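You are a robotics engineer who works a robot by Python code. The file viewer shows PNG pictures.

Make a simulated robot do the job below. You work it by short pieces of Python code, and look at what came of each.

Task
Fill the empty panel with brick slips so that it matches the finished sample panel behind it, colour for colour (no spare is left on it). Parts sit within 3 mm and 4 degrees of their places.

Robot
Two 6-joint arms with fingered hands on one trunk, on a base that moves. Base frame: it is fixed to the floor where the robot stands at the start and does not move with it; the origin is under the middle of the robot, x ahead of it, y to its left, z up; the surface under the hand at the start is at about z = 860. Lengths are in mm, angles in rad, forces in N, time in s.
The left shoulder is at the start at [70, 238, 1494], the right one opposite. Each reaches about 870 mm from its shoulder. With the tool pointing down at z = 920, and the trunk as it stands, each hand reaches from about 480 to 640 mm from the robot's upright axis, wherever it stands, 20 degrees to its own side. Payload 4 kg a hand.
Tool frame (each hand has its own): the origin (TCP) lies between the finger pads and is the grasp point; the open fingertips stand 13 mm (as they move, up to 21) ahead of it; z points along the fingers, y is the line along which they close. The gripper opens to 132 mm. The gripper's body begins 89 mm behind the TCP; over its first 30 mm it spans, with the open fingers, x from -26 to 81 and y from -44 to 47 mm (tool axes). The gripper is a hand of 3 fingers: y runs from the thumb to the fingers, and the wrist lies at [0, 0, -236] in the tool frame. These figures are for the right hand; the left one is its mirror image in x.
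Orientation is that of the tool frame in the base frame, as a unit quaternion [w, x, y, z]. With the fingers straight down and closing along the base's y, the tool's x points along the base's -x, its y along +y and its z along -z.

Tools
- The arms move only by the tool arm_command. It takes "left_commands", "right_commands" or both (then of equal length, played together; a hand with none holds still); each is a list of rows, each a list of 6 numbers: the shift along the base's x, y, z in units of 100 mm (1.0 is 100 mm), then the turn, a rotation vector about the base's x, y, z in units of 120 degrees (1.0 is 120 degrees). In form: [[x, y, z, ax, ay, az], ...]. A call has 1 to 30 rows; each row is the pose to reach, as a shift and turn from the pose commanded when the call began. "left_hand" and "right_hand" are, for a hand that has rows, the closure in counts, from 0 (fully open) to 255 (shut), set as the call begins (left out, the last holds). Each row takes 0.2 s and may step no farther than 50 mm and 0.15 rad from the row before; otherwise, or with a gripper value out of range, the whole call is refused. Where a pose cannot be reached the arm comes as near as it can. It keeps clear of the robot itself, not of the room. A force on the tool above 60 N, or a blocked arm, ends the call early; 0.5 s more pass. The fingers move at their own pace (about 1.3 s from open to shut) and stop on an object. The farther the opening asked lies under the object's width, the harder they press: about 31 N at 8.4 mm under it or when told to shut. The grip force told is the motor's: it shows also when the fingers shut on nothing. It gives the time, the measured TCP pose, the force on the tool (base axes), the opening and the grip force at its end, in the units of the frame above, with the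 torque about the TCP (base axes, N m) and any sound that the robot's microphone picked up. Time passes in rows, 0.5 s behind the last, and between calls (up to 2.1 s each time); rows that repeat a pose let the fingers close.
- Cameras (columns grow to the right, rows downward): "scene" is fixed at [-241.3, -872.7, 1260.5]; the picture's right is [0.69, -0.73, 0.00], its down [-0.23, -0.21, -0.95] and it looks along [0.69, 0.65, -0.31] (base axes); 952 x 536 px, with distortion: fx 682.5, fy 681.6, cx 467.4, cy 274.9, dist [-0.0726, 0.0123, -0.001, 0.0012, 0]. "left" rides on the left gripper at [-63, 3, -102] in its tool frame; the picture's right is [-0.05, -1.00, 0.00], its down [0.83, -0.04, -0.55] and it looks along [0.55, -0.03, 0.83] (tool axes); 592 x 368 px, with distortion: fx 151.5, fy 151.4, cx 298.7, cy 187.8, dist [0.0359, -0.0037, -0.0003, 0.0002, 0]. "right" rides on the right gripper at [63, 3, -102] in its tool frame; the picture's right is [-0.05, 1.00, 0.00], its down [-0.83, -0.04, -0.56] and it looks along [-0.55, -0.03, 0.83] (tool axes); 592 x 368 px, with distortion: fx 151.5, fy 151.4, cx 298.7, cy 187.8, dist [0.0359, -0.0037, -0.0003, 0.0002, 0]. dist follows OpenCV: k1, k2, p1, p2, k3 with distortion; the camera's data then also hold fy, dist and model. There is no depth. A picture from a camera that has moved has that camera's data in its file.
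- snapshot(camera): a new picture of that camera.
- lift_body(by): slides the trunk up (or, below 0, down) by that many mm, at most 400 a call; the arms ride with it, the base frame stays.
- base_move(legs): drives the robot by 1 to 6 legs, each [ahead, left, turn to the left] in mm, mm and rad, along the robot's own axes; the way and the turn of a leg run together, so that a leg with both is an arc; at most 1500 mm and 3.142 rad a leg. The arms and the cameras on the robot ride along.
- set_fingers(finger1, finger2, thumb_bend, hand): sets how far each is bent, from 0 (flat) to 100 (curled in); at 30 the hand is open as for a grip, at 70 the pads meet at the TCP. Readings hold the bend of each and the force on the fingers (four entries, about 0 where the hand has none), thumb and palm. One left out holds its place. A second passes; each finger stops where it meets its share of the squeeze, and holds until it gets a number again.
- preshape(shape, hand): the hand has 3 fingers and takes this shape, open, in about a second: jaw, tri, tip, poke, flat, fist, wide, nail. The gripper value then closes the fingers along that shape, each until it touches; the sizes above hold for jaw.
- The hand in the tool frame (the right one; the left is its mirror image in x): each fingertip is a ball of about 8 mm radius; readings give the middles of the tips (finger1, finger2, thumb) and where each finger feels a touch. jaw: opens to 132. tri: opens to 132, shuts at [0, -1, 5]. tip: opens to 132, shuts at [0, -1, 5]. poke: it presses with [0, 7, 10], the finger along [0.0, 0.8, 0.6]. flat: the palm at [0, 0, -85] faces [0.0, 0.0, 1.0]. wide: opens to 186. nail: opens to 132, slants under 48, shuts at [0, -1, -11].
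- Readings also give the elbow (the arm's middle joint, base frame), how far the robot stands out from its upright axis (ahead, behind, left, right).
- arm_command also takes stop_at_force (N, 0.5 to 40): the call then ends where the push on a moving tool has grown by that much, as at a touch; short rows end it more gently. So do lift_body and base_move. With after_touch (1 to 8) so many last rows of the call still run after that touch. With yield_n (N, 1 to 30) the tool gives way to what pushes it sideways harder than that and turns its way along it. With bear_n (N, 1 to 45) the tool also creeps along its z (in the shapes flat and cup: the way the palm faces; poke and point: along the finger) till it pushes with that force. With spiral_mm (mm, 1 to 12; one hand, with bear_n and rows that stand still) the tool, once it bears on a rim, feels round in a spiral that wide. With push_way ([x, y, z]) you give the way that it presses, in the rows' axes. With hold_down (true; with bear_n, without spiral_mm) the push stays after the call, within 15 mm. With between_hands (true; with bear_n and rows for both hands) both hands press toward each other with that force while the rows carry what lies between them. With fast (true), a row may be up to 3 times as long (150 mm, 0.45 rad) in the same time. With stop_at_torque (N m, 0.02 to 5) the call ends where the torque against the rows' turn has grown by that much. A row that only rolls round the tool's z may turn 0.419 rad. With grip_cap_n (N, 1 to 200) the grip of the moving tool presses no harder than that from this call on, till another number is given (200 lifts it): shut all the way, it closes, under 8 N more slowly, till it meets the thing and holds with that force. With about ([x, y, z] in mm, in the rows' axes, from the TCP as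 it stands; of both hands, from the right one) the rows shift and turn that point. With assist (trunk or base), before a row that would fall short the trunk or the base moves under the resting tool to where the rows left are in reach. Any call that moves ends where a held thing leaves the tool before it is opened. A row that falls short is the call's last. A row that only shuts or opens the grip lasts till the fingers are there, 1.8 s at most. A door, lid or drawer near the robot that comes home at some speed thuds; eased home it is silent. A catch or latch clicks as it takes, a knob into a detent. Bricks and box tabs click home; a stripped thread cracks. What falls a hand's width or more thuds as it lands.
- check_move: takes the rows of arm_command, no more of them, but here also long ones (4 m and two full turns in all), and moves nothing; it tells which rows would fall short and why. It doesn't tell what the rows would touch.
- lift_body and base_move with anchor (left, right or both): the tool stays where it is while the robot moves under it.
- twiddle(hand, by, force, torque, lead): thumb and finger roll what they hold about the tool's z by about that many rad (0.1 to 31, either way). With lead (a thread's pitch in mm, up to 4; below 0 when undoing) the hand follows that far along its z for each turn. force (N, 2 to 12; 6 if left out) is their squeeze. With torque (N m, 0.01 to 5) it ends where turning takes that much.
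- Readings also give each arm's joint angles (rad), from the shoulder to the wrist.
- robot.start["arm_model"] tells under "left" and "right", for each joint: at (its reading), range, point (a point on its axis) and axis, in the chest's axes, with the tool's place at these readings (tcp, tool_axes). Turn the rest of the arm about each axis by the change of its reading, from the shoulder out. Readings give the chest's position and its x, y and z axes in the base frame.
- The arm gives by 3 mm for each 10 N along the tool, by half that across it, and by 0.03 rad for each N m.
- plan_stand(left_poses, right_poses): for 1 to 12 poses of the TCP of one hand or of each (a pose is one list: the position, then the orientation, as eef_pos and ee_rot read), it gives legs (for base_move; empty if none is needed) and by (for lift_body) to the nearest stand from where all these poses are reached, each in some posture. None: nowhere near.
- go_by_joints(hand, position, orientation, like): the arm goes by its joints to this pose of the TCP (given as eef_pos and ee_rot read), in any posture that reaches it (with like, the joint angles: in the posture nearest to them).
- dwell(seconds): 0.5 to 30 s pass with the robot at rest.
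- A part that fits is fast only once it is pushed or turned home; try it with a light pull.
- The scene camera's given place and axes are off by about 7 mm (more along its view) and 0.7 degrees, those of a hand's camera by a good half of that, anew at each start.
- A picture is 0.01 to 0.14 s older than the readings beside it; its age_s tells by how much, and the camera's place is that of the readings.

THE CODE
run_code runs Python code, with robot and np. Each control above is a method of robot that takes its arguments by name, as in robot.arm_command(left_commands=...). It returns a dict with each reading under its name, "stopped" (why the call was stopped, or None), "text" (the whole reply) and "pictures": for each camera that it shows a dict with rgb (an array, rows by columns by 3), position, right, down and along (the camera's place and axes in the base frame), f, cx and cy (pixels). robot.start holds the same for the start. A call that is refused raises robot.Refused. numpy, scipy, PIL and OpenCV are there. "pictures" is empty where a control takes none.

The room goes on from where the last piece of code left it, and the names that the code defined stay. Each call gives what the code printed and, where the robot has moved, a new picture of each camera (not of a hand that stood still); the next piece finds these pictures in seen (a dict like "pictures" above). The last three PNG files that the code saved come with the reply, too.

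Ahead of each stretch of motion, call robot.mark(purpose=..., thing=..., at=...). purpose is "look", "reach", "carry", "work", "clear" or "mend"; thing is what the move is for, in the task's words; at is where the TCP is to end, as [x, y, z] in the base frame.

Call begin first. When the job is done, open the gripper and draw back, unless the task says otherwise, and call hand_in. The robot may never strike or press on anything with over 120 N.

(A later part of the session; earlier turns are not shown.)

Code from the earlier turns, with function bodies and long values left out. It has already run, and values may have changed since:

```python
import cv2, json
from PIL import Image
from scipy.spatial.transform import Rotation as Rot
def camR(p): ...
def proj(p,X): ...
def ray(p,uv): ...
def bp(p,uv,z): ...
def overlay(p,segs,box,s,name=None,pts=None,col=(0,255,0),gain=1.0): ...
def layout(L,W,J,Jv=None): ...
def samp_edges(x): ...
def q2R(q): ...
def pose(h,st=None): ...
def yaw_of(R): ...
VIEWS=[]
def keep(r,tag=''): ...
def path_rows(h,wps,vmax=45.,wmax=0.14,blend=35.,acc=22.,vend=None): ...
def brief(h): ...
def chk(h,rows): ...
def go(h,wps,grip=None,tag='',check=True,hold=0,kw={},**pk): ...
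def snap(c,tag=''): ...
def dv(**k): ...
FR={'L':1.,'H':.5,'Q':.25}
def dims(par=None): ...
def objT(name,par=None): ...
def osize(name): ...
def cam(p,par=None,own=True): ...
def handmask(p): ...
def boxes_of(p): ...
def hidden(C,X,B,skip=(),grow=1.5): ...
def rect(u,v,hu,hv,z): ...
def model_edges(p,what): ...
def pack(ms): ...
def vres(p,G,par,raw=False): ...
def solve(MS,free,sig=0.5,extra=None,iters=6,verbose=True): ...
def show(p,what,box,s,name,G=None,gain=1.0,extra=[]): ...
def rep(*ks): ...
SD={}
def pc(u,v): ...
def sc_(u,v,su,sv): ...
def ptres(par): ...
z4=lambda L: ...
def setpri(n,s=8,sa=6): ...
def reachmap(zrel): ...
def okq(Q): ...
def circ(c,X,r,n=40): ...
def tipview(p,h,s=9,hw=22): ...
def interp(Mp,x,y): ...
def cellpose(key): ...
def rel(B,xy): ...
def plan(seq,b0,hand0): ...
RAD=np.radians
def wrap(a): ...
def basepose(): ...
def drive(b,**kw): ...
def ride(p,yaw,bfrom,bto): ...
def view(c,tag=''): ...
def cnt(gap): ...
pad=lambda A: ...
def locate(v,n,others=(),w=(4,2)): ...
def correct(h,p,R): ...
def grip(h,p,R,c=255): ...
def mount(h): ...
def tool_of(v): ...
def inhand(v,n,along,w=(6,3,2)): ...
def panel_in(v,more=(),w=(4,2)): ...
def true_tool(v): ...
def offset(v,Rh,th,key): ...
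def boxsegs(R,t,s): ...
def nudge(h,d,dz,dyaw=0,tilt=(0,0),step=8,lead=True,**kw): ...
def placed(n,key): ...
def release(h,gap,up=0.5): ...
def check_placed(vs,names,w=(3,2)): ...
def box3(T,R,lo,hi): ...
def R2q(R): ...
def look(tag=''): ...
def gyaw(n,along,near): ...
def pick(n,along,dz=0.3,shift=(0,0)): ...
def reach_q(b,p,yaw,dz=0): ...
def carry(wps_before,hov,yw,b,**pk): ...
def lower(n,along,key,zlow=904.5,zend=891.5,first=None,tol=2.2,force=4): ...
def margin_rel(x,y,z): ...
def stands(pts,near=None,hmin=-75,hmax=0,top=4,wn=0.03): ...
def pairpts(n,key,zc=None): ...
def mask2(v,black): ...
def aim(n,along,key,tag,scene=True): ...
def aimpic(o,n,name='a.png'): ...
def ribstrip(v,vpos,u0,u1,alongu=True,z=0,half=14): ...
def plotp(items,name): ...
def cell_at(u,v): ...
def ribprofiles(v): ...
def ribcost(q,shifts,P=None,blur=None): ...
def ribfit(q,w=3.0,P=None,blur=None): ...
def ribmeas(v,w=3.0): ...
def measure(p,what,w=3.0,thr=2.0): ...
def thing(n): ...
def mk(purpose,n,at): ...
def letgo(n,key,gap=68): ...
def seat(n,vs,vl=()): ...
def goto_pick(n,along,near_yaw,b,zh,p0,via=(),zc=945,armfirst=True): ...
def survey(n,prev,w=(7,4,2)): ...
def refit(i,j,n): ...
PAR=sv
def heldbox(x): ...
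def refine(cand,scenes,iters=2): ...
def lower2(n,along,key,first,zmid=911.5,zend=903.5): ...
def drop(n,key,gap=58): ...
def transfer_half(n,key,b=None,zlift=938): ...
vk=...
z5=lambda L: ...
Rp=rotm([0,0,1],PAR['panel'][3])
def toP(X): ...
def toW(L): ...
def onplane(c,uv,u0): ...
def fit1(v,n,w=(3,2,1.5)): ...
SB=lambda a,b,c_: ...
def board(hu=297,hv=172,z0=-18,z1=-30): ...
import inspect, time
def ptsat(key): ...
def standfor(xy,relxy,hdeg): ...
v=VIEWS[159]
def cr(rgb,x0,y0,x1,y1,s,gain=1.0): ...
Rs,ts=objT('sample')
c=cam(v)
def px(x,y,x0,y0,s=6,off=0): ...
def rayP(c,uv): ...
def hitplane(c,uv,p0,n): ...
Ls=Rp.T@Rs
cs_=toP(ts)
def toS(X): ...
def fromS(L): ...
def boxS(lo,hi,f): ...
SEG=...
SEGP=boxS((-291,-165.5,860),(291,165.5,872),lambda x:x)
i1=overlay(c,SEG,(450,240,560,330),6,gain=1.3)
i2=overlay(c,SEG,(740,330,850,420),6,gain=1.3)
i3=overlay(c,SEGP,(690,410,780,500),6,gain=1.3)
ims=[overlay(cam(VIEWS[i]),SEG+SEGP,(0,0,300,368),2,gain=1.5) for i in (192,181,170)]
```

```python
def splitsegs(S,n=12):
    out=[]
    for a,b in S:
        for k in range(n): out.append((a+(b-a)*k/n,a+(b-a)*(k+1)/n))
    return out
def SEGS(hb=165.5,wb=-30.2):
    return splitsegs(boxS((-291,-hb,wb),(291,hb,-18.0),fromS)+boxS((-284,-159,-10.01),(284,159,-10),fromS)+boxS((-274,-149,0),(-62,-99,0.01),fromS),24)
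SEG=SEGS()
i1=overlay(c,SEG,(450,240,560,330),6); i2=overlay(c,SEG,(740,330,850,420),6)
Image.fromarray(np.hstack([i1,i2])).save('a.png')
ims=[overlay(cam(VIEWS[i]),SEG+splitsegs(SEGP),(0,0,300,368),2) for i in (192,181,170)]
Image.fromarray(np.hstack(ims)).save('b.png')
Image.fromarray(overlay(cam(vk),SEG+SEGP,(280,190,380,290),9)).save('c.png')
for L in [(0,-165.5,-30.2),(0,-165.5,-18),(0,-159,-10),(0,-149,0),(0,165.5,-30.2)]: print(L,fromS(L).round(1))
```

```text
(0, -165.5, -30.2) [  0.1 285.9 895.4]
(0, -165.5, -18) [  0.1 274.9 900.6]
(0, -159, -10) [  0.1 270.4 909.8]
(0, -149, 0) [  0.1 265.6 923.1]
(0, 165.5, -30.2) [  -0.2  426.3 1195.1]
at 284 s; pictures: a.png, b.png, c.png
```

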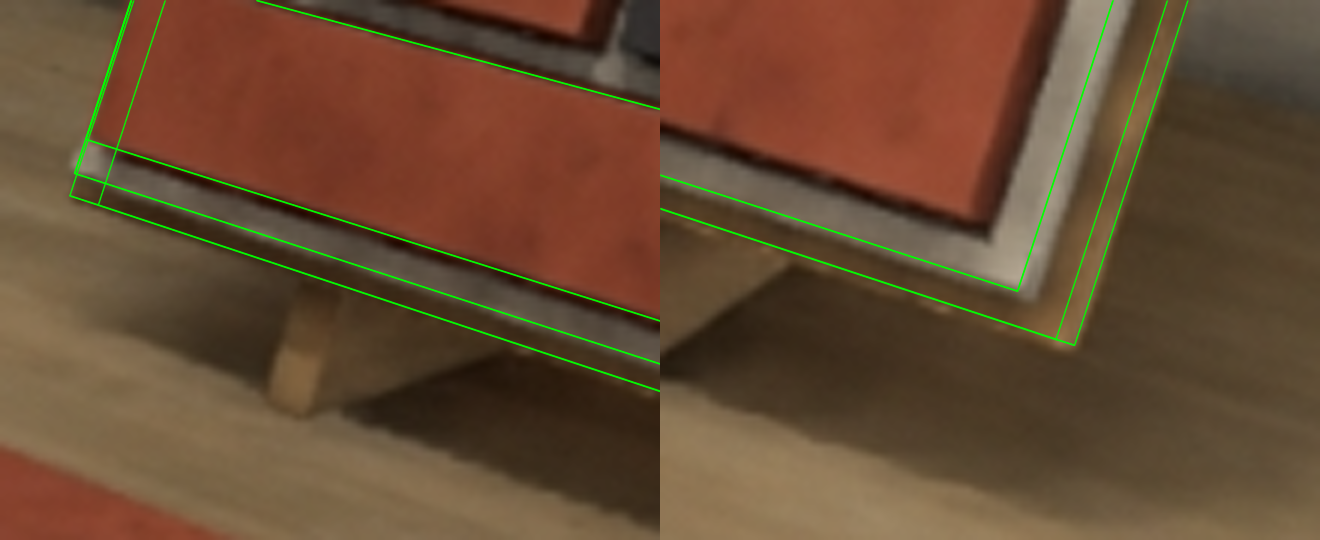

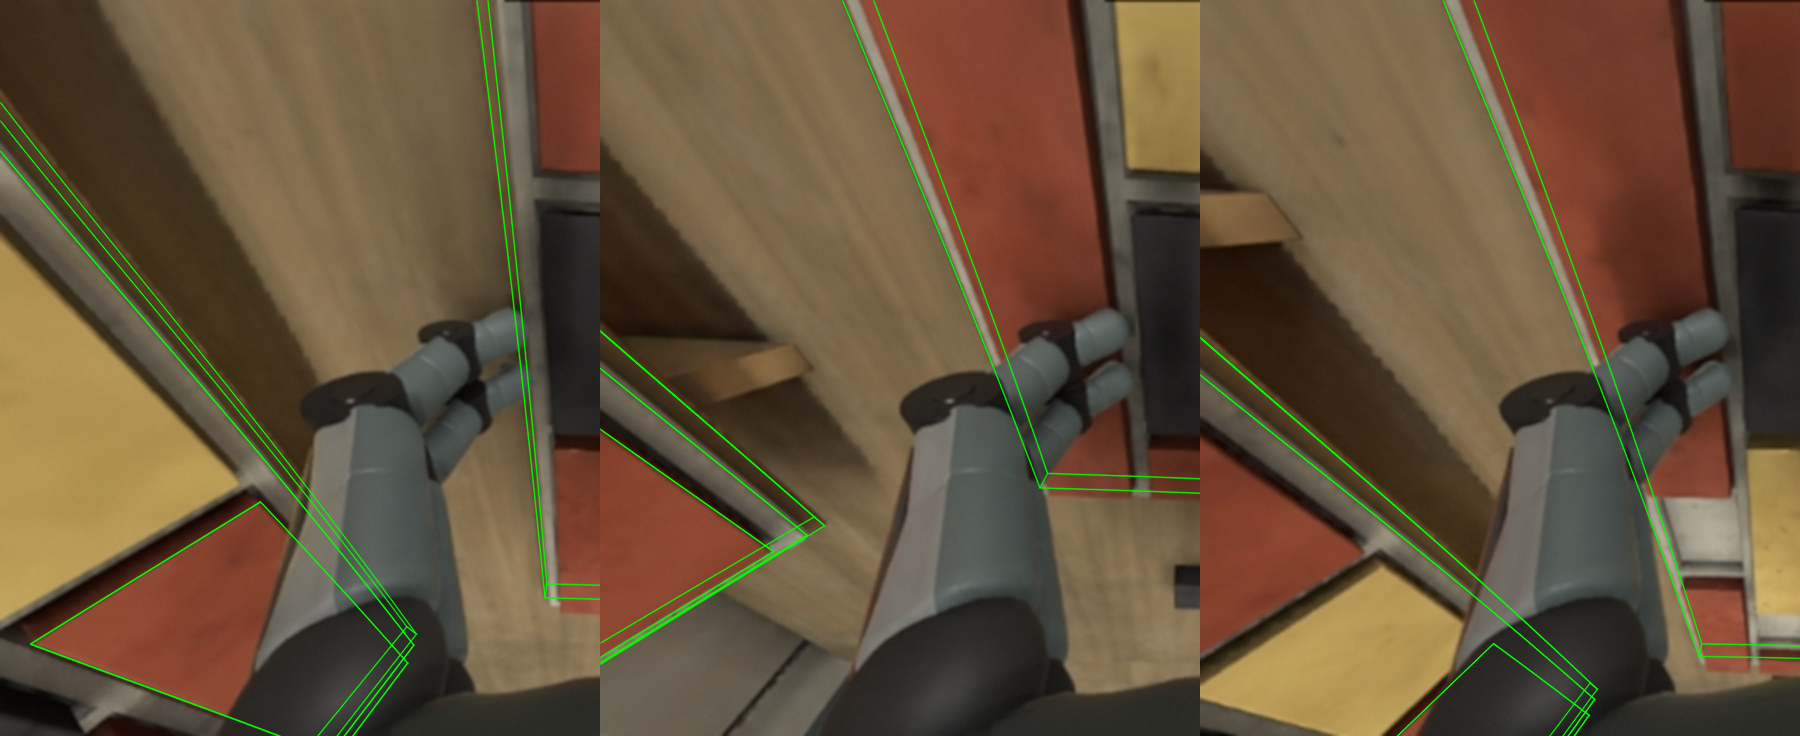

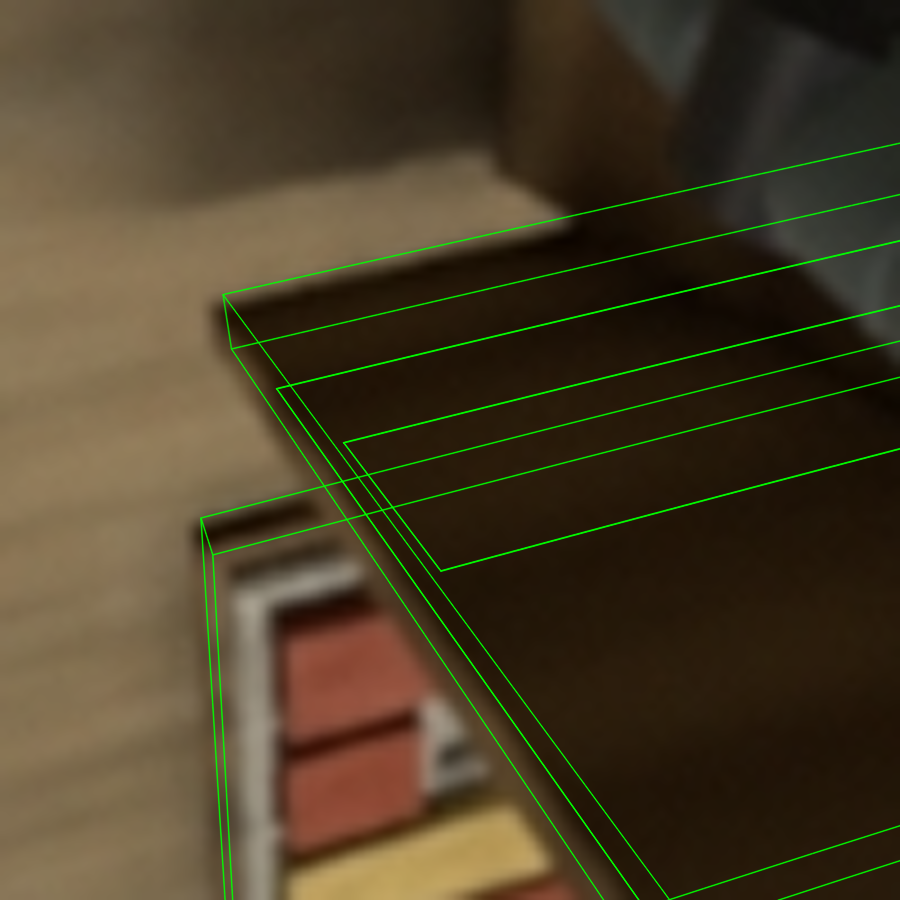

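```python
vv=VIEWS[169]; cc=cam(vv)
st=vv['st']; print({k:st[k] for k in st if k.startswith('left')})
Th,Rh_=np.array(st['left_eef_pos']),Rot.from_quat(np.roll(st['left_ee_rot'],-1)).as_matrix()
Image.fromarray(cr(vv['rgb'],520,130,720,450,3,1.3)).save('a.png')
Image.fromarray(cr(vv['rgb'],545,260,715,440,6,1.3)).save('b.png')
print(Th,Rh_)
import json; print(json.dumps(robot.start['arm_model']['left'])[:1800])
```

```text
{'left_eef_pos': [320.133328069202, -557.5372206730451, 903.5402491416711], 'left_ee_rot': [np.float64(-0.0001245083199420386), np.float64(0.7326070228678654), np.float64(0.6806502891328279), np.float64(0.0014554881515080548)], 'left_force': [0.6, -0.5, -1.7], 'left_torque': [-0.03, 0.01, -0.02], 'left_finger_gap': 44.0, 'left_grasp_force': 30.6, 'left_shape': 'jaw', 'left_bend': [56.0, 56.0, 57.0], 'left_finger forces': [14.9, 15.1, 0.1, 0.0, 29.9, 0.1], 'left_fingertips': [[-11.9, 31.4, 5.0], [11.8, 31.3, 5.6], [-0.9, -28.4, 4.3]], 'left_joint angles': [-0.098, 0.08, 0.0, 1.669, 0.079, -1.571, 1.159], 'left_elbow': [216.6, -257.6, 1171.2], "left joints allow a turn about the tool's z of": [4.014, -1.745], 'left_mean force': [0.21, 0.04, -0.25], 'left_touch': [[-11.8, 26.4, 5.1], [10.4, 25.6, 4.7], [0.4, -23.8, 4.5]]}
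[ 320.13332807 -557.53722067  903.54024914] [[ 0.07342613  0.99729873  0.00196311]
 [ 0.997298   -0.07343034  0.00216379]
 [ 0.00230209  0.00179893 -0.99999573]]
{"at": [0.44925, 0.21694, 0.0, 1.5509, 0.21485, -1.99875, 1.56591], "range": [[-1.15192, 2.96706], [-0.40143, 2.56563], [0.0, 0.0], [0.03491, 2.51327], [-2.86234, 2.86234], [-2.00713, 2.00713], [-3.00197, 3.00197]], "point": [[65.3, 167.0, 0.7], [65.3, 236.8, 0.8], [106.3, 257.6, -83.7], [229.0, 306.0, -267.6], [332.9, 312.8, -251.8], [527.6, 313.7, -161.8], [527.9, 313.7, -216.8]], "axis": [[0.0, -1.0, -0.0006], [0.8994, -0.0003, 0.4371], [0.0, 0.0, 0.0], [0.0941, -0.9764, -0.1942], [-0.9077, -0.004, -0.4196], [0.0048, -1.0, -0.0007], [-0.005, -0.0007, 1.0]], "slides": [false, false, false, false, false, false, false], "tcp": [528.8, 313.9, -398.1], "tool_axes": [[-1.0, 0.0001, -0.005], [0.0001, 1.0, 0.0007], [0.005, 0.0007, -1.0]]}
at 284 s; pictures: a.png, b.png
```

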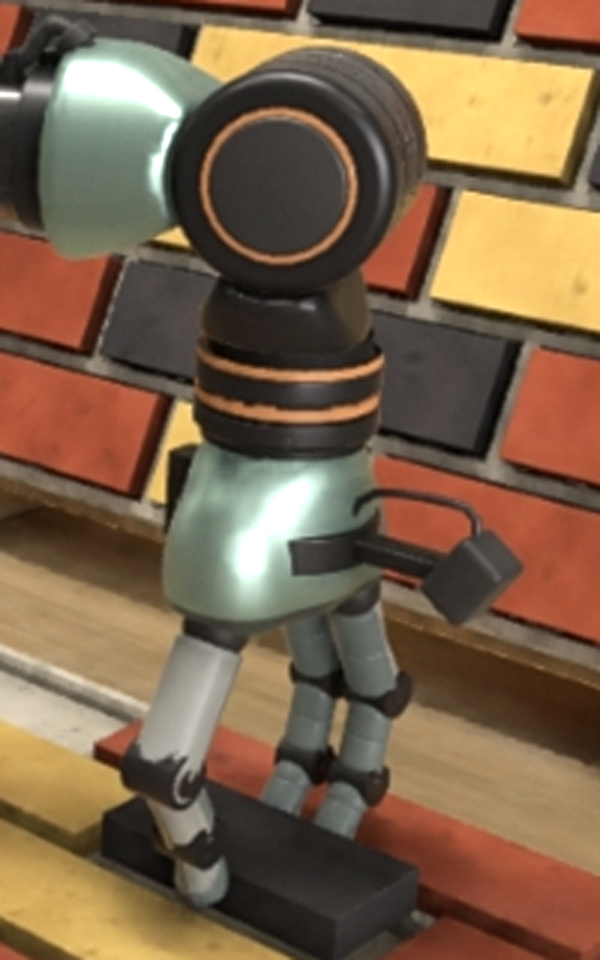

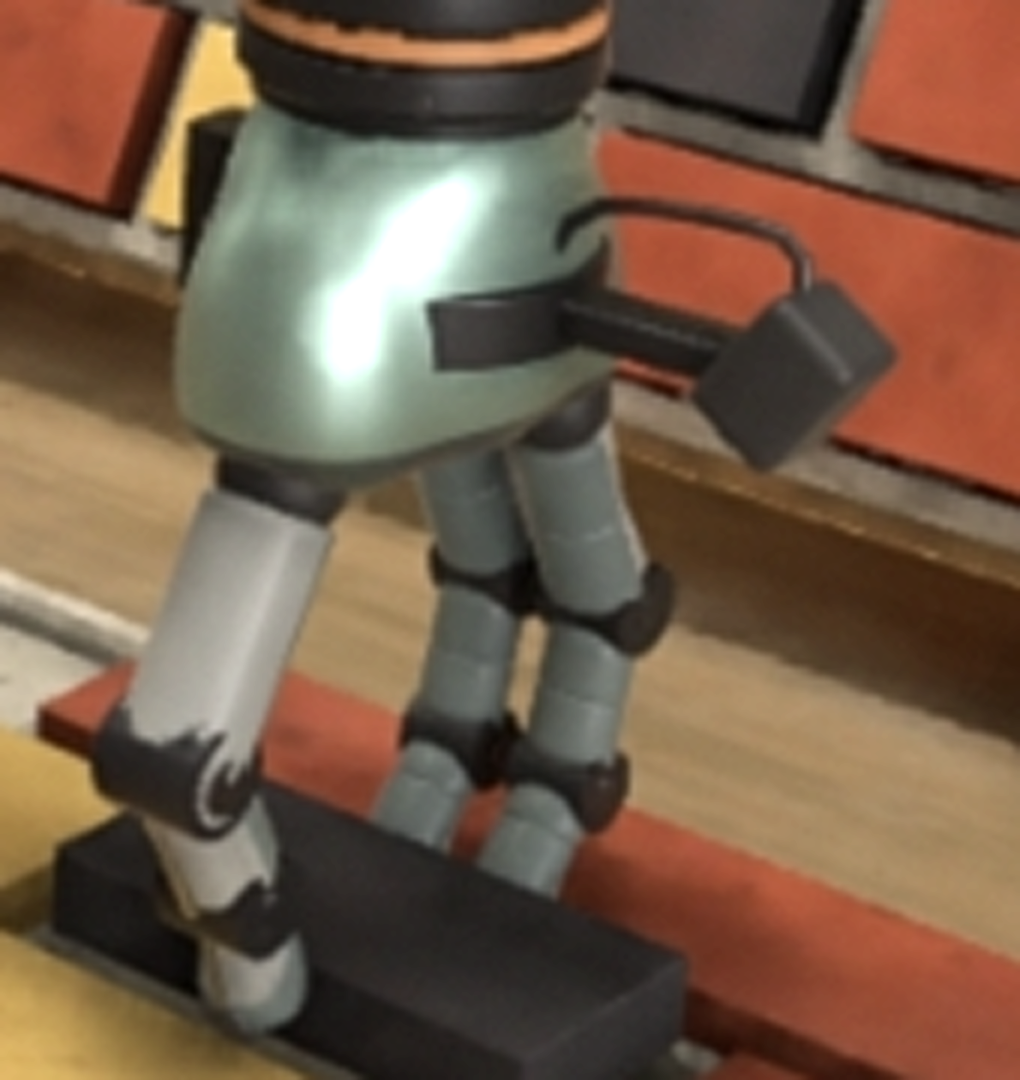

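```python
o_=np.asarray(cc['position'],float)
def intool(x,y,xt,x0=545,y0=260,s=6):
    X=np.ravel(bp(cc,px(x,y,x0,y0,s),860.)); d=X-o_
    ol=(o_-Th)@Rh_; dl=d@Rh_; return (ol+dl*(xt-ol[0])/dl[0]).round(1)
for nm,x,y,xt in [('th base',280,478,0),('th k1',175,772,0),('th k2',235,915,0),('th tip',255,985,0),('f base',558,405,-12),('f k1',607,605,-12),('f k2',565,778,-12),('f2 k1',487,575,12),('f2 k2',460,742,12)]:
    print(nm,intool(x,y,xt))
def inty(x,y,yt,x0=545,y0=260,s=6):
    X=np.ravel(bp(cc,px(x,y,x0,y0,s),860.)); d=X-o_
    ol=(o_-Th)@Rh_; dl=d@Rh_; return (ol+dl*(yt-ol[1])/dl[1]).round(1)
for x,y in [(690,395),(765,468),(840,385),(790,300),(895,355),(835,283),(190,125),(183,280)]: print((x,y),inty(x,y,-10),inty(x,y,3),inty(x,y,16))
def lin(a,b,n): return np.linspace(a,b,n)
def handballs():
    B=[]
    def cap(a,b,r1,r2,n=6):
        for p,r in zip(lin(np.array(a,float),np.array(b,float),n),lin(r1,r2,n)): B.append(np.r_[p,r])
    cap((0,-30,-85),(0,-57,-33),12,12.5); cap((0,-57,-33),(0,-43,-9),11,10); cap((0,-43,-9),(0,-29,4.3),9,8,4)
    for s in (-12,12):
        cap((s,30,-85),(s,52,-47),11,11.5); cap((s,52,-47),(s,47,-14),10.5,10.5); cap((s,47,-14),(s,31.4,5),9,8,4)
    cap((0,-19,-108),(0,21,-108),27,27,4); cap((0,0,-130),(0,0,-195),33,33,4)
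    cap((-30,3,-115),(-60,3,-115),8,8,4); cap((-70,3,-112),(-70,3,-112),19,19,1)
    cap((0,0,-236),(0,0,-236),52,52,1)
    return np.array(B)
HB=handballs()
im=cr(vv['rgb'],520,130,720,450,3,1.3).copy()
for b_ in HB:
    X=Th+Rh_@b_[:3]; q=np.ravel(proj(cc,X)); rr=b_[3]*682/((X-o_)@np.asarray(cc['along']))*3
    cv2.circle(im,(int((q[0]-520+.5)*3),int((q[1]-130+.5)*3)),int(rr),(0,255,0),1,cv2.LINE_AA)
Image.fromarray(im).resize((900,1440)).save('a.png')
```

```text
th base [  0.  -30.  -89.4]
th k1 [  0.  -53.5 -44.5]
th k2 [  0.  -34.7 -10.8]
th tip [  0.  -27.7   5.5]
f base [-12.   31.9 -88.1]
f k1 [-12.   53.7 -43.5]
f k2 [-12.   45.1 -12.2]
f2 k1 [ 12.   51.8 -41.9]
f2 k2 [12.  47.5 -9.6]
(690, 395) [ -61.   -10.  -116.5] [ -53.5    3.  -110.6] [ -46.    16.  -104.7]
(765, 468) [ -74.9  -10.  -108.7] [ -67.8    3.  -102.6] [-60.6  16.  -96.5]
(840, 385) [ -85.7  -10.  -125.5] [ -78.9    3.  -119.8] [ -72.    16.  -114.1]
(790, 300) [ -76.1  -10.  -136.4] [ -69.    3. -131.] [ -61.9   16.  -125.5]
(895, 355) [ -94.   -10.  -132.7] [ -87.3    3.  -127.2] [ -80.6   16.  -121.7]
(835, 283) [ -83.1  -10.  -141.1] [ -76.2    3.  -135.7] [ -69.3   16.  -130.4]
(190, 125) [  37.3  -10.  -136.1] [  47.2    3.  -130.7] [  57.1   16.  -125.2]
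(183, 280) [  37.   -10.  -108.4] [  46.9    3.  -102.2] [ 56.8  16.  -96.1]
at 284 s; pictures: a.png
```

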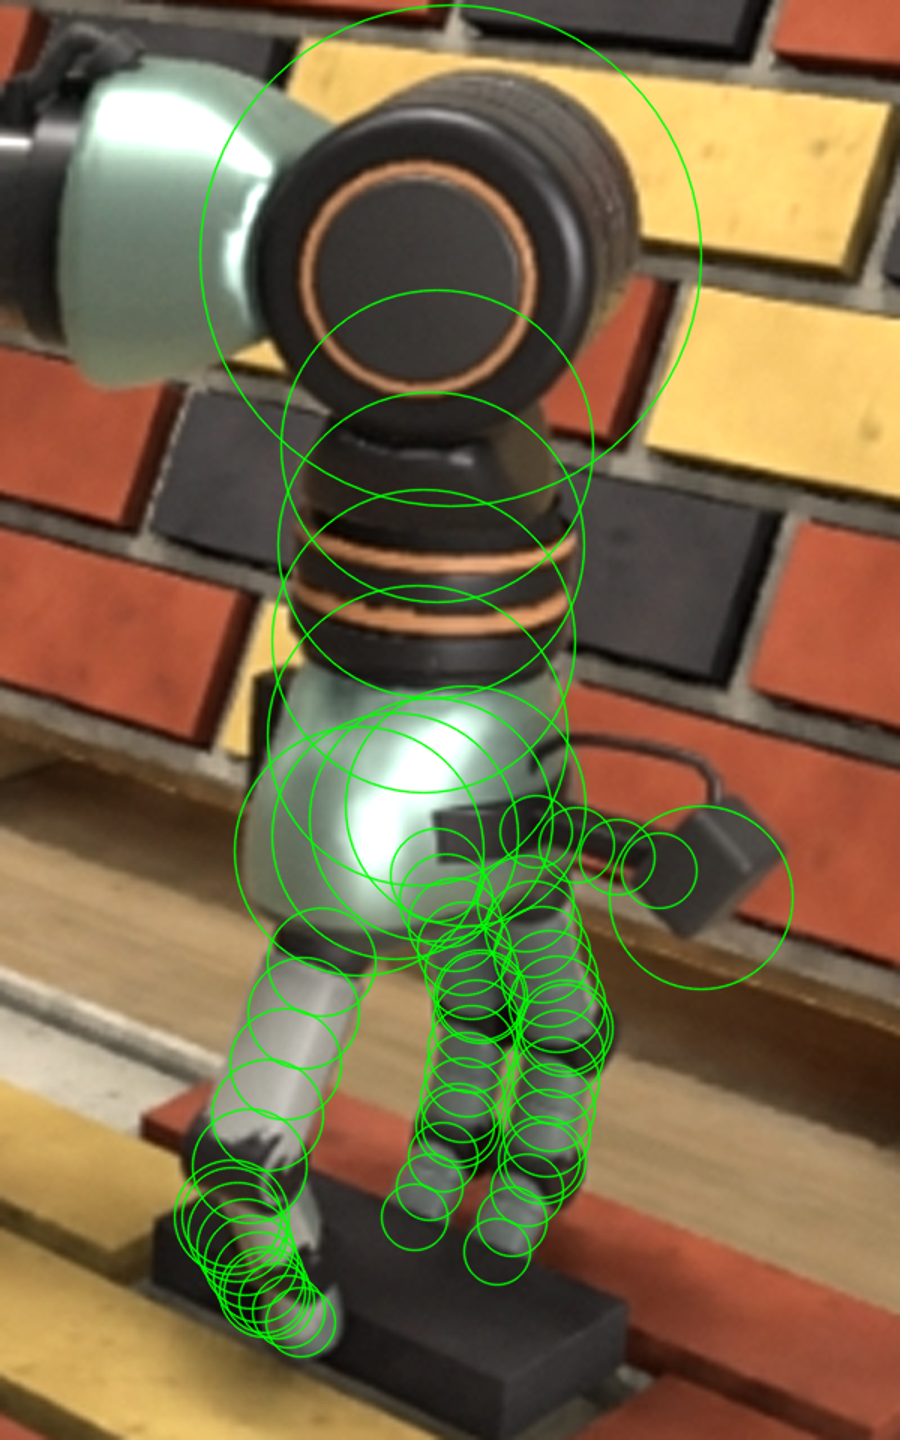

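```python
lib15 = r'''
import math
def handballs(gapy=31.4):
    B=[]
    def cap(a,b,r1,r2,n=6):
        for p,r in zip(np.linspace(np.array(a,float),np.array(b,float),n),np.linspace(r1,r2,n)): B.append(np.r_[p,r])
    d=gapy-31.4
    cap((0,-30,-88),(0,-54-0.4*d,-44),12,12.5); cap((0,-54-0.4*d,-44),(0,-42-0.75*d,-10),11.5,10); cap((0,-42-0.75*d,-10),(0,-30-d,4.3),9,8,4)
    for s in (-12,12):
        cap((s,31,-88),(s,53+0.4*d,-43),11,11.5); cap((s,53+0.4*d,-43),(s,46+0.75*d,-11),10.5,10.5); cap((s,46+0.75*d,-11),(s,31.4+d,5),9,8,4)
    cap((0,-19,-110),(0,21,-110),27,27,4); cap((0,0,-135),(0,0,-195),33,33,4)
    cap((-30,3,-115),(-60,3,-115),8,8,4); cap((-69,3,-117),(-69,3,-117),20,20,1); cap((35,3,-117),(35,3,-117),16,16,1)
    cap((0,0,-236),(0,0,-236),48,48,1)
    return np.array(B)
HB=handballs()
def polyd(P,poly):
    "signed distance of 2-D points to a convex CCW polygon"
    poly=np.asarray(poly,float); a=poly; b=np.roll(poly,-1,0); e=b-a
    w=P[:,None,:]-a[None]; t=np.clip((w*e).sum(2)/(e*e).sum(1),0,1)
    d=np.linalg.norm(w-t[...,None]*e,axis=2).min(1)
    inside=((e[:,0]*w[...,1]-e[:,1]*w[...,0])>=0).all(1)
    return np.where(inside,-d,d)
def prism(P,poly,u0,u1):
    d2=polyd(P[:,1:],poly); du=np.maximum(u0-P[:,0],P[:,0]-u1)
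    return np.where((d2<0)&(du<0),np.maximum(d2,du),np.hypot(np.maximum(d2,0),np.maximum(du,0)))
def boxd(P,lo,hi):
    d=np.maximum(np.array(lo)-P,P-np.array(hi)); return np.where((d<0).all(1),d.max(1),np.linalg.norm(np.maximum(d,0),axis=1))
SPROF=[(285.9,895.0),(426.3,1195.1),(415.3,1200.3),(392,1193),(265.6,923.1),(270.2,909.5),(274.9,900.3)]
def envd(P):
    P=np.atleast_2d(P); D={}
    D['sample']=prism(P,SPROF,-291,291)
    sup=[(271.5,860),(454,860),(415,1170)]
    D['foot']=np.minimum(prism(P,sup,-209,-193),prism(P,sup,192,209))
    D['panel']=np.minimum.reduce([boxd(P,(-291,-166,850),(291,166,872)),boxd(P,(-285,-160,850),(285,160,880.5)),boxd(P,(-275,-150,850),(275,150,890.6))])
    D['wall']=539-P[:,1]
    return D
def stickR(psi,pit=0.):
    "axes of the stick in the panel frame: x along it to the tip, z up; psi to the right of +v, pit tip-down"
    a=np.array([math.sin(psi)*math.cos(pit),math.cos(psi)*math.cos(pit),-math.sin(pit)]); y=np.array([-math.cos(psi),math.sin(psi),0.]); return np.c_[a,y,np.cross(a,y)]
def gripT(theta,back=13.5,zt=None):
    "tool in the frame of the stick (origin: middle of its rear bottom edge)"
    x=np.array([math.cos(theta),0,math.sin(theta)]); z=np.array([math.sin(theta),0,-math.cos(theta)])
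    if zt is None: zt=8.6+12*math.sin(theta)+5*math.cos(theta)
    return np.array([back,0,zt]),np.c_[x,np.cross(z,x),z]
SPTS=np.array([[x,y,z] for x in np.linspace(0,212,36) for y in (-25,25) for z in (0,18)]+[[x,y,z] for x in (0,212) for y in (-12,0,12) for z in (0,18)],float)
def stickpose(q):
    "q = rear u, rear v, psi, lift of the rear"
    pit=math.asin(q[3]/212.); return np.array([q[0],q[1],859.9+q[3]]),stickR(q[2],pit)
def toolP(q,G):
    o,R=stickpose(q); return o+R@G[0],R@G[1]
def clearq(q,G,H=None):
    H=HB if H is None else H
    o,R=stickpose(q); p,Rt=toolP(q,G); X=p+H[:,:3]@Rt.T
    out={'h_'+k:float((d-H[:,3]).min()) for k,d in envd(X).items()}
    out.update({'s_'+k:float(d.min()) for k,d in envd(o+SPTS@R.T).items()})
    return out
def vmax_for(psi,G,m=3.,u=0.,lift=1.5):
    lo,hi=150.,300.
    for _ in range(16):
        mid=(lo+hi)/2
        if clearq((u,mid,psi,lift),G)['h_sample']>m: lo=mid
        else: hi=mid
    return lo
def rectp(x,y,a,hx,hy):
    c,s=math.cos(a),math.sin(a); return [(x+c*i-s*j,y+s*i+c*j) for i,j in ((-hx,-hy),(hx,-hy),(hx,hy),(-hx,hy))]
def stickpoly(q):
    return rectp(q[0]+106*math.sin(q[2]),q[1]+106*math.cos(q[2]),math.pi/2-q[2],106,25)
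def vcont(A,B,mg):
    "vertices of A near B: point, normal out of B, gap"
    out=[]; N=[]
    for i in range(4):
        ex,ey=B[(i+1)%4][0]-B[i][0],B[(i+1)%4][1]-B[i][1]; l=math.hypot(ex,ey); N.append((ey/l,-ex/l))
    sep=[min((p[0]-B[i][0])*N[i][0]+(p[1]-B[i][1])*N[i][1] for p in A) for i in range(4)]
    return sep,N
def contacts(A,B,mg=1.0):
    "contacts as (x,y,nx,ny,gap); normal points from A to B"
    s1,N1=vcont(B,A,mg); s2,N2=vcont(A,B,mg)
    if max(s1)>mg or max(s2)>mg: return []
    if max(s1)>=max(s2): ref,inc,i,sg=A,B,s1.index(max(s1)),1; n=N1[i]
    else: ref,inc,i,sg=B,A,s2.index(max(s2)),-1; n=N2[i]
    a,b=ref[i],ref[(i+1)%4]; t=(-n[1],n[0]); L=(b[0]-a[0])*t[0]+(b[1]-a[1])*t[1]
    loc=[((p[0]-a[0])*t[0]+(p[1]-a[1])*t[1],(p[0]-a[0])*n[0]+(p[1]-a[1])*n[1]) for p in inc]
    k=min(range(4),key=lambda j:(loc[j][1]+loc[(j+1)%4][1]-0.0)/1.0 if False else -abs(loc[j][0]-loc[(j+1)%4][0])/math.hypot(loc[j][0]-loc[(j+1)%4][0],loc[j][1]-loc[(j+1)%4][1])*(1 if loc[(j+1)%4][0]<loc[j][0] else -1))
    p,q=loc[k],loc[(k+1)%4]; out=[]
    for P,Q in ((p,q),(q,p)):
        s=min(max(P[0],0),L)
        if (P[0]<0 and Q[0]<0) or (P[0]>L and Q[0]>L): continue
        g=P[1] if s==P[0] else P[1]+(Q[1]-P[1])*(s-P[0])/(Q[0]-P[0])
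        if g<mg: out.append((a[0]+t[0]*s+n[0]*g,a[1]+t[1]*s+n[1]*g,sg*n[0],sg*n[1],g))
    return out
FEET=[rectp(-201,363,0,8,91),rectp(200.5,363,0,8.5,91)]
def simulate(path,bodies,mu,step=0.6,rec=None):
    "path: list of (u,v,psi); bodies: [x,y,a,hx,hy,weight,c]"
    Bd=[list(b) for b in bodies]; tr=[]; jam=0.
    for k in range(len(path)-1):
        q0,q1=np.array(path[k][:3],float),np.array(path[k+1][:3],float)
        n=max(1,int((np.hypot(*(q1-q0)[:2])+212*abs(q1[2]-q0[2]))/step)); dq=((q1-q0)/n).tolist(); q=q0.tolist()
        for _ in range(n):
            S=stickpoly(q); Pl=[rectp(*b[:5]) for b in Bd]; C=[]
            for j,P in enumerate(Pl):
                for c in contacts(S,P): C.append((-1,j,c))
                if abs(Bd[j][0])>130:
                    for c in contacts(FEET[0 if Bd[j][0]<0 else 1],P): C.append((-2,j,c))
                for i in range(j):
                    if math.hypot(Bd[i][0]-Bd[j][0],Bd[i][1]-Bd[j][1])<115:
                        for c in contacts(Pl[i],P): C.append((i,j,c))
            if C:
                V=[[0.,0.,0.] for b in Bd]; lam=[[0.,0.] for c in C]
                for it in range(25 if len(C)>1 else 8):
                    for ci,(i,j,(x,y,nx,ny,g)) in enumerate(C):
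                        for ax,(dx,dy) in enumerate(((nx,ny),(-ny,nx))):
                            bj=Bd[j]; rj=(x-bj[0])*dy-(y-bj[1])*dx; w=(1+rj*rj/bj[6]**2)/bj[5]; vr=V[j][0]*dx+V[j][1]*dy+V[j][2]*rj
                            if i>=0:
                                bi=Bd[i]; ri=(x-bi[0])*dy-(y-bi[1])*dx; w+=(1+ri*ri/bi[6]**2)/bi[5]; vr-=V[i][0]*dx+V[i][1]*dy+V[i][2]*ri
                            elif i==-1: vr-=dq[0]*dx+dq[1]*dy-dq[2]*((x-q[0])*dy-(y-q[1])*dx)
                            old=lam[ci][ax]
                            if ax==0: new=max(0.,old-(vr+(g if g>0 else 0.3*g))/w)
                            else: m=mu*lam[ci][0]; new=min(m,max(-m,old-vr/w))
                            d=new-old; lam[ci][ax]=new
                            V[j][0]+=d*dx/bj[5]; V[j][1]+=d*dy/bj[5]; V[j][2]+=d*rj/bj[6]**2/bj[5]
                            if i>=0: V[i][0]-=d*dx/bi[5]; V[i][1]-=d*dy/bi[5]; V[i][2]-=d*ri/bi[6]**2/bi[5]
                for b,v in zip(Bd,V): b[0]+=v[0]; b[1]+=v[1]; b[2]+=v[2]
                jam=max(jam,-min(c[2][4] for c in C))
            q=[q[0]+dq[0],q[1]+dq[1],q[2]+dq[2]]
        tr.append([b[:3] for b in Bd])
    return np.array(tr),jam
def drawsim(path,runs,bodies,name,every=1):
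    s=2.2; im=np.full((int(430*s),int(560*s),3),255,np.uint8)
    def T(p): return (int((p[0]+280)*s),int((545-p[1])*s))
    def poly(P,col,t=1): cv2.polylines(im,[np.array([T(p) for p in P],np.int32)],True,col,t,cv2.LINE_AA)
    for F in FEET: poly(F,(120,70,0),2)
    for v_ in (166,266,286,521): cv2.line(im,T((-280,v_)),T((280,v_)),(150,150,150),1)
    for q in path[::every]: poly(stickpoly(q),(0,0,0))
    for b in bodies: poly(rectp(*b[:5]),(0,150,0),2)
    for tr in runs:
        for j,b in enumerate(bodies):
            cv2.polylines(im,[np.array([T(b)]+[T(p) for p in tr[:,j]],np.int32)],False,(220,150,0),1,cv2.LINE_AA)
            poly(rectp(*tr[-1,j],b[3],b[4]),(220,0,0))
    if name: Image.fromarray(im).save(name)
    return im
'''
exec(lib15)
for th in (20,25,28,32):
    G=gripT(RAD(th)); print(th,G[0].round(1),[(p,round(vmax_for(RAD(p),G))) for p in (-75,-60,-45,-30,-20,-10,0,10,20,30,45,60,75)])
print(toP(np.r_[PAR['Y1'][:2],0]),np.degrees(PAR['Y1'][2]-PAR['panel'][3]),SD.get('Y2'),toP(np.r_[PAR['Z1'][:2],0]),np.degrees(PAR['Z1'][2]-PAR['panel'][3]),SD.get('Z2'))
show(vk,['Y1','Y2','Z1','Z2'],(360,60,520,170),8,'a.png')
```

```text
20 [13.5  0.  17.4] [(-75, 197), (-60, 200), (-45, 206), (-30, 215), (-20, 223), (-10, 232), (0, 240), (10, 242), (20, 233), (30, 224), (45, 213), (60, 204), (75, 199)]
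25 [13.5  0.  18.2] [(-75, 198), (-60, 202), (-45, 209), (-30, 219), (-20, 227), (-10, 234), (0, 242), (10, 246), (20, 236), (30, 228), (45, 216), (60, 206), (75, 200)]
28 [13.5  0.  18.6] [(-75, 199), (-60, 203), (-45, 211), (-30, 221), (-20, 228), (-10, 235), (0, 243), (10, 248), (20, 239), (30, 230), (45, 217), (60, 207), (75, 200)]
32 [13.5  0.  19.2] [(-75, 200), (-60, 205), (-45, 213), (-30, 223), (-20, 229), (-10, 236), (0, 244), (10, 250), (20, 241), (30, 232), (45, 219), (60, 209), (75, 201)]
[-85.27464476 452.20541808   0.        ] 15.440607214420492 [0.42335021 0.77376066 0.01447869] [ 28.43099164 429.45625128   0.        ] 47.60125513052194 [0.96758566 1.09267289 0.08433725]
at 284 s; pictures: a.png
```

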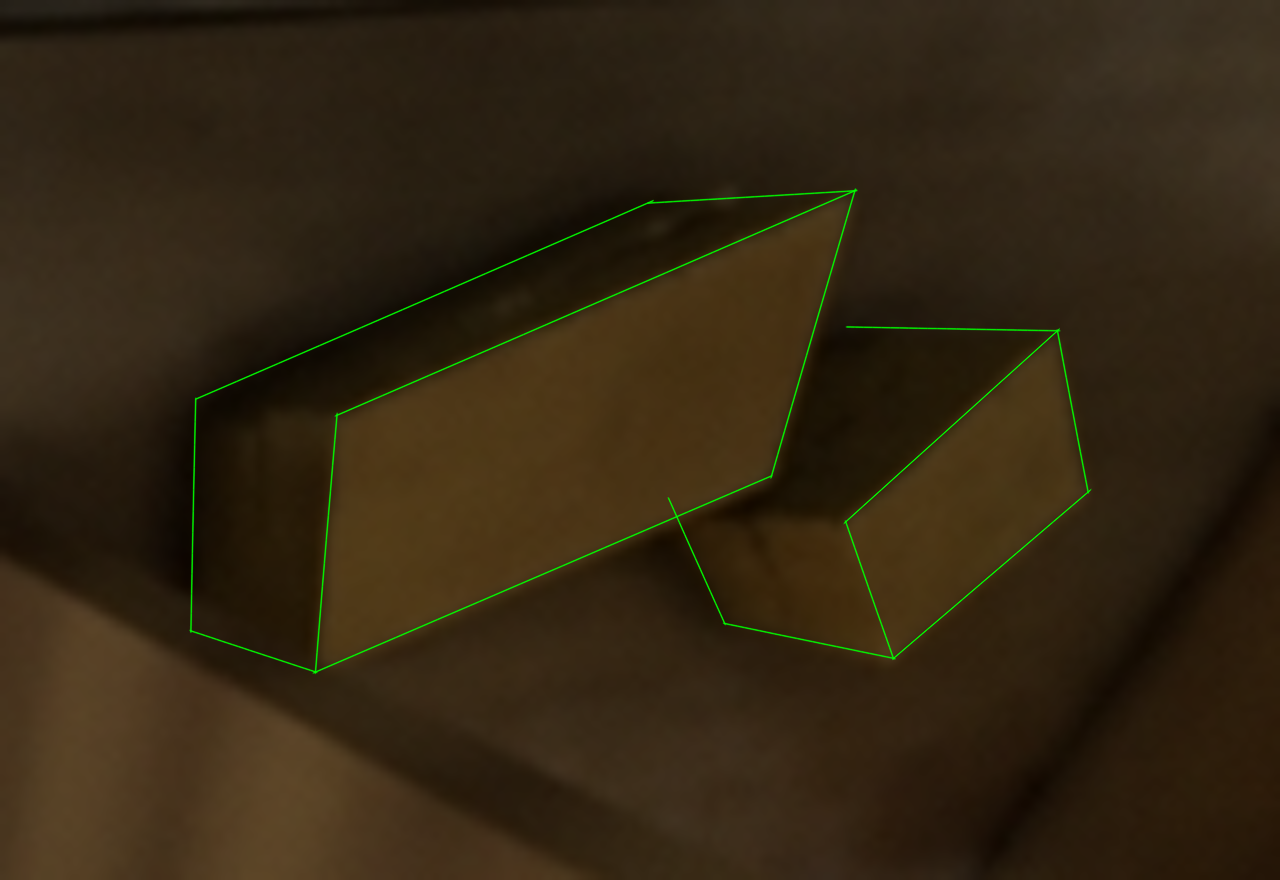

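```python
G28=gripT(RAD(28))
PS=np.arange(-90,91,5); VM=np.array([vmax_for(RAD(p),G28) for p in PS])
def vm(pdeg): return float(np.interp(pdeg,PS,VM))
def mkpath(W): return [(u,v,RAD(p)) for u,v,p in W]
rng=np.random.default_rng(1)
def sampleQ(n,seed=1):
    rng=np.random.default_rng(seed); S=[]
    for i in range(n):
        sw=rng.random()<0.25; cf=rng.uniform(0.55,1.0)
        q=[28.4+rng.normal(0,2.5),429.5+rng.normal(0,2.5),RAD(47.6+rng.normal(0,6)),25 if sw else 22,22 if sw else 25,1.45,33.3*cf]
        h=[-85.3+rng.normal(0,1.5),452.2+rng.normal(0,2),RAD(15.4+rng.normal(0,1.5)),50,25,3.3,55.9*cf]
        S.append(([q,h],rng.uniform(0.35,1.0)))
    return S
W=[(92,222,0),(76,243,0),(62,243,0),(70,240,-5),(74,235,-10),(72,228,-20),(68,221,-30),(62,214,-40),(55,208,-50)]
t0=time.time(); S=sampleQ(16); runs=[]
for b,mu in S:
    tr,jam=simulate(mkpath(W),b,mu); runs.append(tr)
    print(round(mu,2),round(b[0][6]),tr[[1,4,-1],0,:2].round(0).tolist(),np.degrees(tr[-1,0,2]).round(),'half',(tr[-1,1,:2]-b[1][:2]).round(1),round(jam,2))
print(time.time()-t0)
drawsim(mkpath(W),runs,S[0][0],'a.png');
```

```text
0.71 33 [[7.0, 430.0], [-52.0, 417.0], [-98.0, 398.0]] -23.0 half [-26.5   4.5] 0.0
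0.61 30 [[8.0, 430.0], [-54.0, 413.0], [-102.0, 396.0]] -23.0 half [-17.9   2.8] 0.0
0.7 22 [[12.0, 427.0], [-36.0, 387.0], [-118.0, 292.0]] 140.0 half [-21.9  -5.3] 0.0
0.38 21 [[4.0, 437.0], [-48.0, 424.0], [-76.0, 415.0]] -34.0 half [-13.5  10.5] 0.0
0.68 25 [[4.0, 434.0], [-47.0, 424.0], [-75.0, 415.0]] -35.0 half [-25.  11.] 0.0
0.47 30 [[6.0, 433.0], [-51.0, 420.0], [-92.0, 404.0]] -26.0 half [-26.2   8.1] 0.0
0.82 31 [[6.0, 435.0], [-52.0, 422.0], [-92.0, 405.0]] -29.0 half [-25.    7.7] 0.0
0.93 23 [[7.0, 430.0], [-52.0, 419.0], [-85.0, 408.0]] -31.0 half [-22.1   8.2] 0.0
0.51 27 [[5.0, 435.0], [-50.0, 423.0], [-85.0, 410.0]] -27.0 half [-25.4   9.9] 0.0
0.8 21 [[6.0, 431.0], [-49.0, 424.0], [-78.0, 413.0]] -33.0 half [-25.4  10.5] 0.0
0.82 24 [[11.0, 428.0], [-39.0, 385.0], [-114.0, 288.0]] 140.0 half [0. 0.] 0.0
1.0 25 [[9.0, 430.0], [-54.0, 404.0], [-107.0, 390.0]] -22.0 half [-45.3   7.4] 0.0
0.62 22 [[8.0, 429.0], [-53.0, 415.0], [-94.0, 402.0]] -31.0 half [-19.3   7.4] 0.0
0.42 25 [[4.0, 438.0], [-47.0, 424.0], [-77.0, 414.0]] -34.0 half [-13.2  11.1] 0.0
0.84 23 [[7.0, 428.0], [-51.0, 416.0], [-93.0, 401.0]] -35.0 half [-17.5   7.5] 0.0
0.68 32 [[4.0, 435.0], [-47.0, 421.0], [-88.0, 404.0]] -33.0 half [-11.9   6.3] 0.0
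1.5830605030059814
at 284 s; pictures: a.png
```

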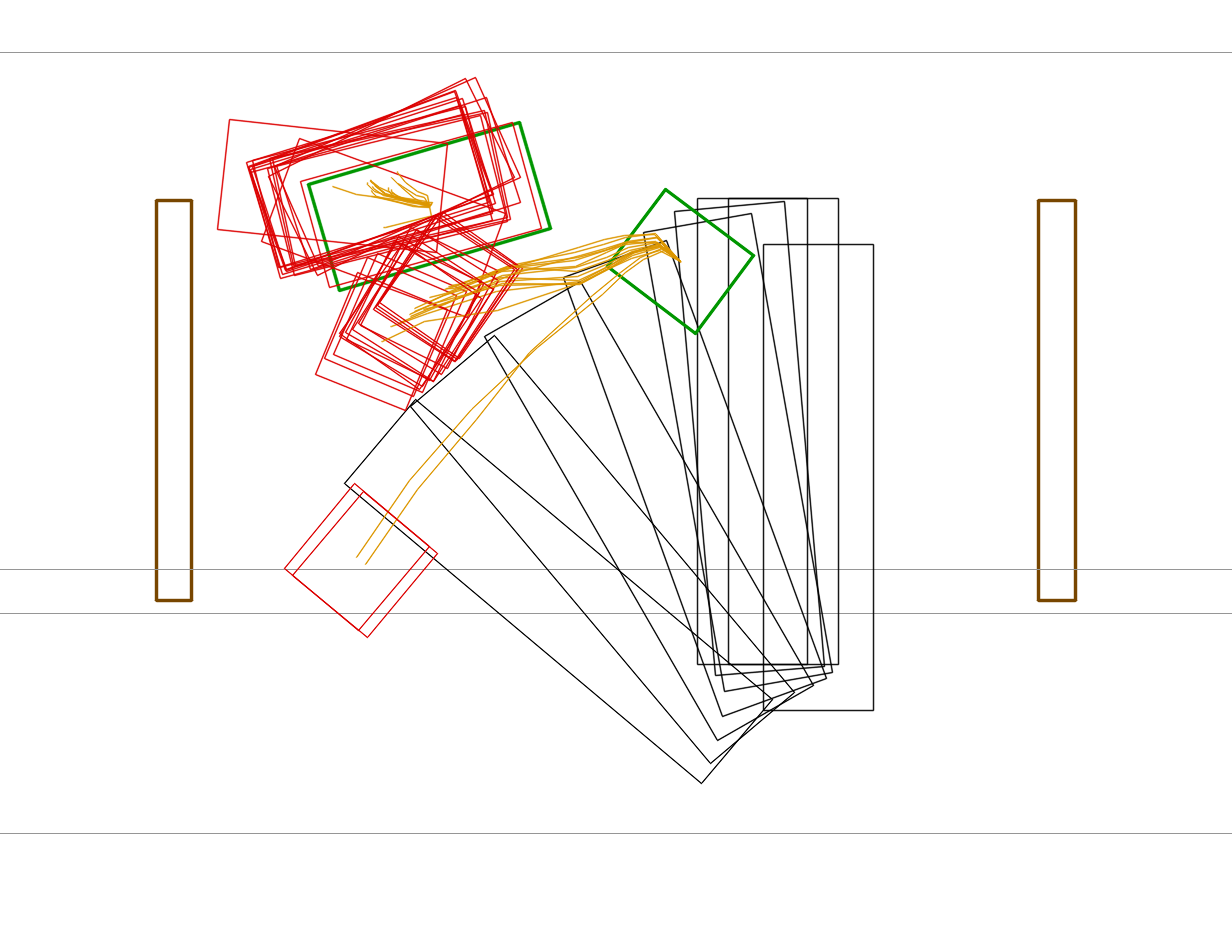

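```python
import os; print(os.cpu_count())
try:
    import numba; print('numba',numba.__version__)
except Exception as e: print(e)
import shutil; print(shutil.which('gcc'),shutil.which('cc'))
W=[(92,205,0),(90,243,0),(68,200,0),(73,200,0),(73,243,0),(64,241,-2),(72,234,-10),(74,227,-20),(72,220,-30),(68,213,-40),(62,207,-50)]
S=sampleQ(20); runs=[]
for b,mu in S:
    tr,jam=simulate(mkpath(W),b,mu); runs.append(tr)
    print(round(mu,2),round(b[0][6]),tr[[1,4,6,-1],0,:2].round(0).tolist(),np.degrees(tr[[1,-1],0,2]).round(),'half',(tr[-1,1,:2]-b[1][:2]).round(1),round(jam,2))
drawsim(mkpath(W),runs,S[0][0],'a.png');
```

```text
2
No module named 'numba'
None None
0.71 33 [[12.0, 414.0], [4.0, 415.0], [-34.0, 385.0], [-110.0, 290.0]] [28. 50.] half [0. 0.] 0.0
0.61 30 [[12.0, 417.0], [4.0, 418.0], [-37.0, 385.0], [-113.0, 288.0]] [19. 50.] half [0. 0.] 0.0
0.7 22 [[13.0, 419.0], [6.0, 421.0], [-36.0, 384.0], [-112.0, 288.0]] [16. 50.] half [-18.5  -4.8] 0.0
0.38 21 [[18.0, 431.0], [10.0, 430.0], [-39.0, 399.0], [-122.0, 300.0]] [ 7. 50.] half [0. 0.] 0.0
0.68 25 [[18.0, 422.0], [11.0, 423.0], [-34.0, 385.0], [-110.0, 290.0]] [ 7. 50.] half [0. 0.] 0.0
0.47 30 [[13.0, 424.0], [1.0, 425.0], [-40.0, 400.0], [-127.0, 301.0]] [37. 38.] half [-1.1  1.2] 0.0
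0.82 31 [[15.0, 417.0], [8.0, 418.0], [-35.0, 378.0], [-107.0, 284.0]] [ 8. 50.] half [0. 0.] 0.0
0.93 23 [[16.0, 421.0], [10.0, 423.0], [-33.0, 385.0], [-110.0, 290.0]] [12. 50.] half [0. 0.] 0.0
0.51 27 [[15.0, 424.0], [7.0, 426.0], [-36.0, 393.0], [-116.0, 295.0]] [17. 50.] half [0. 0.] 0.0
0.8 21 [[15.0, 425.0], [9.0, 427.0], [-35.0, 389.0], [-113.0, 293.0]] [15. 50.] half [0. 0.] 0.0
0.82 24 [[13.0, 418.0], [5.0, 419.0], [-36.0, 382.0], [-111.0, 287.0]] [16. 50.] half [0. 0.] 0.0
1.0 25 [[18.0, 418.0], [11.0, 418.0], [-31.0, 379.0], [-106.0, 286.0]] [ 8. 50.] half [0. 0.] 0.0
0.62 22 [[15.0, 422.0], [8.0, 424.0], [-37.0, 387.0], [-114.0, 290.0]] [10. 50.] half [0. 0.] 0.0
0.42 25 [[17.0, 428.0], [10.0, 429.0], [-37.0, 396.0], [-119.0, 298.0]] [ 9. 50.] half [0. 0.] 0.0
0.84 23 [[15.0, 420.0], [8.0, 421.0], [-35.0, 381.0], [-110.0, 286.0]] [ 8. 50.] half [0. 0.] 0.0
0.68 32 [[14.0, 421.0], [6.0, 422.0], [-35.0, 388.0], [-113.0, 292.0]] [20. 50.] half [0. 0.] 0.0
0.9 23 [[17.0, 422.0], [11.0, 423.0], [-33.0, 384.0], [-109.0, 289.0]] [ 9. 50.] half [0. 0.] 0.0
0.76 29 [[10.0, 416.0], [0.0, 416.0], [-39.0, 391.0], [-118.0, 293.0]] [35. 50.] half [0. 0.] 0.0
0.58 26 [[13.0, 422.0], [5.0, 423.0], [-36.0, 392.0], [-116.0, 295.0]] [23. 50.] half [0. 0.] 0.0
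0.84 24 [[17.0, 420.0], [11.0, 422.0], [-33.0, 382.0], [-108.0, 288.0]] [10. 50.] half [0. 0.] 0.0
at 284 s; pictures: a.png
```

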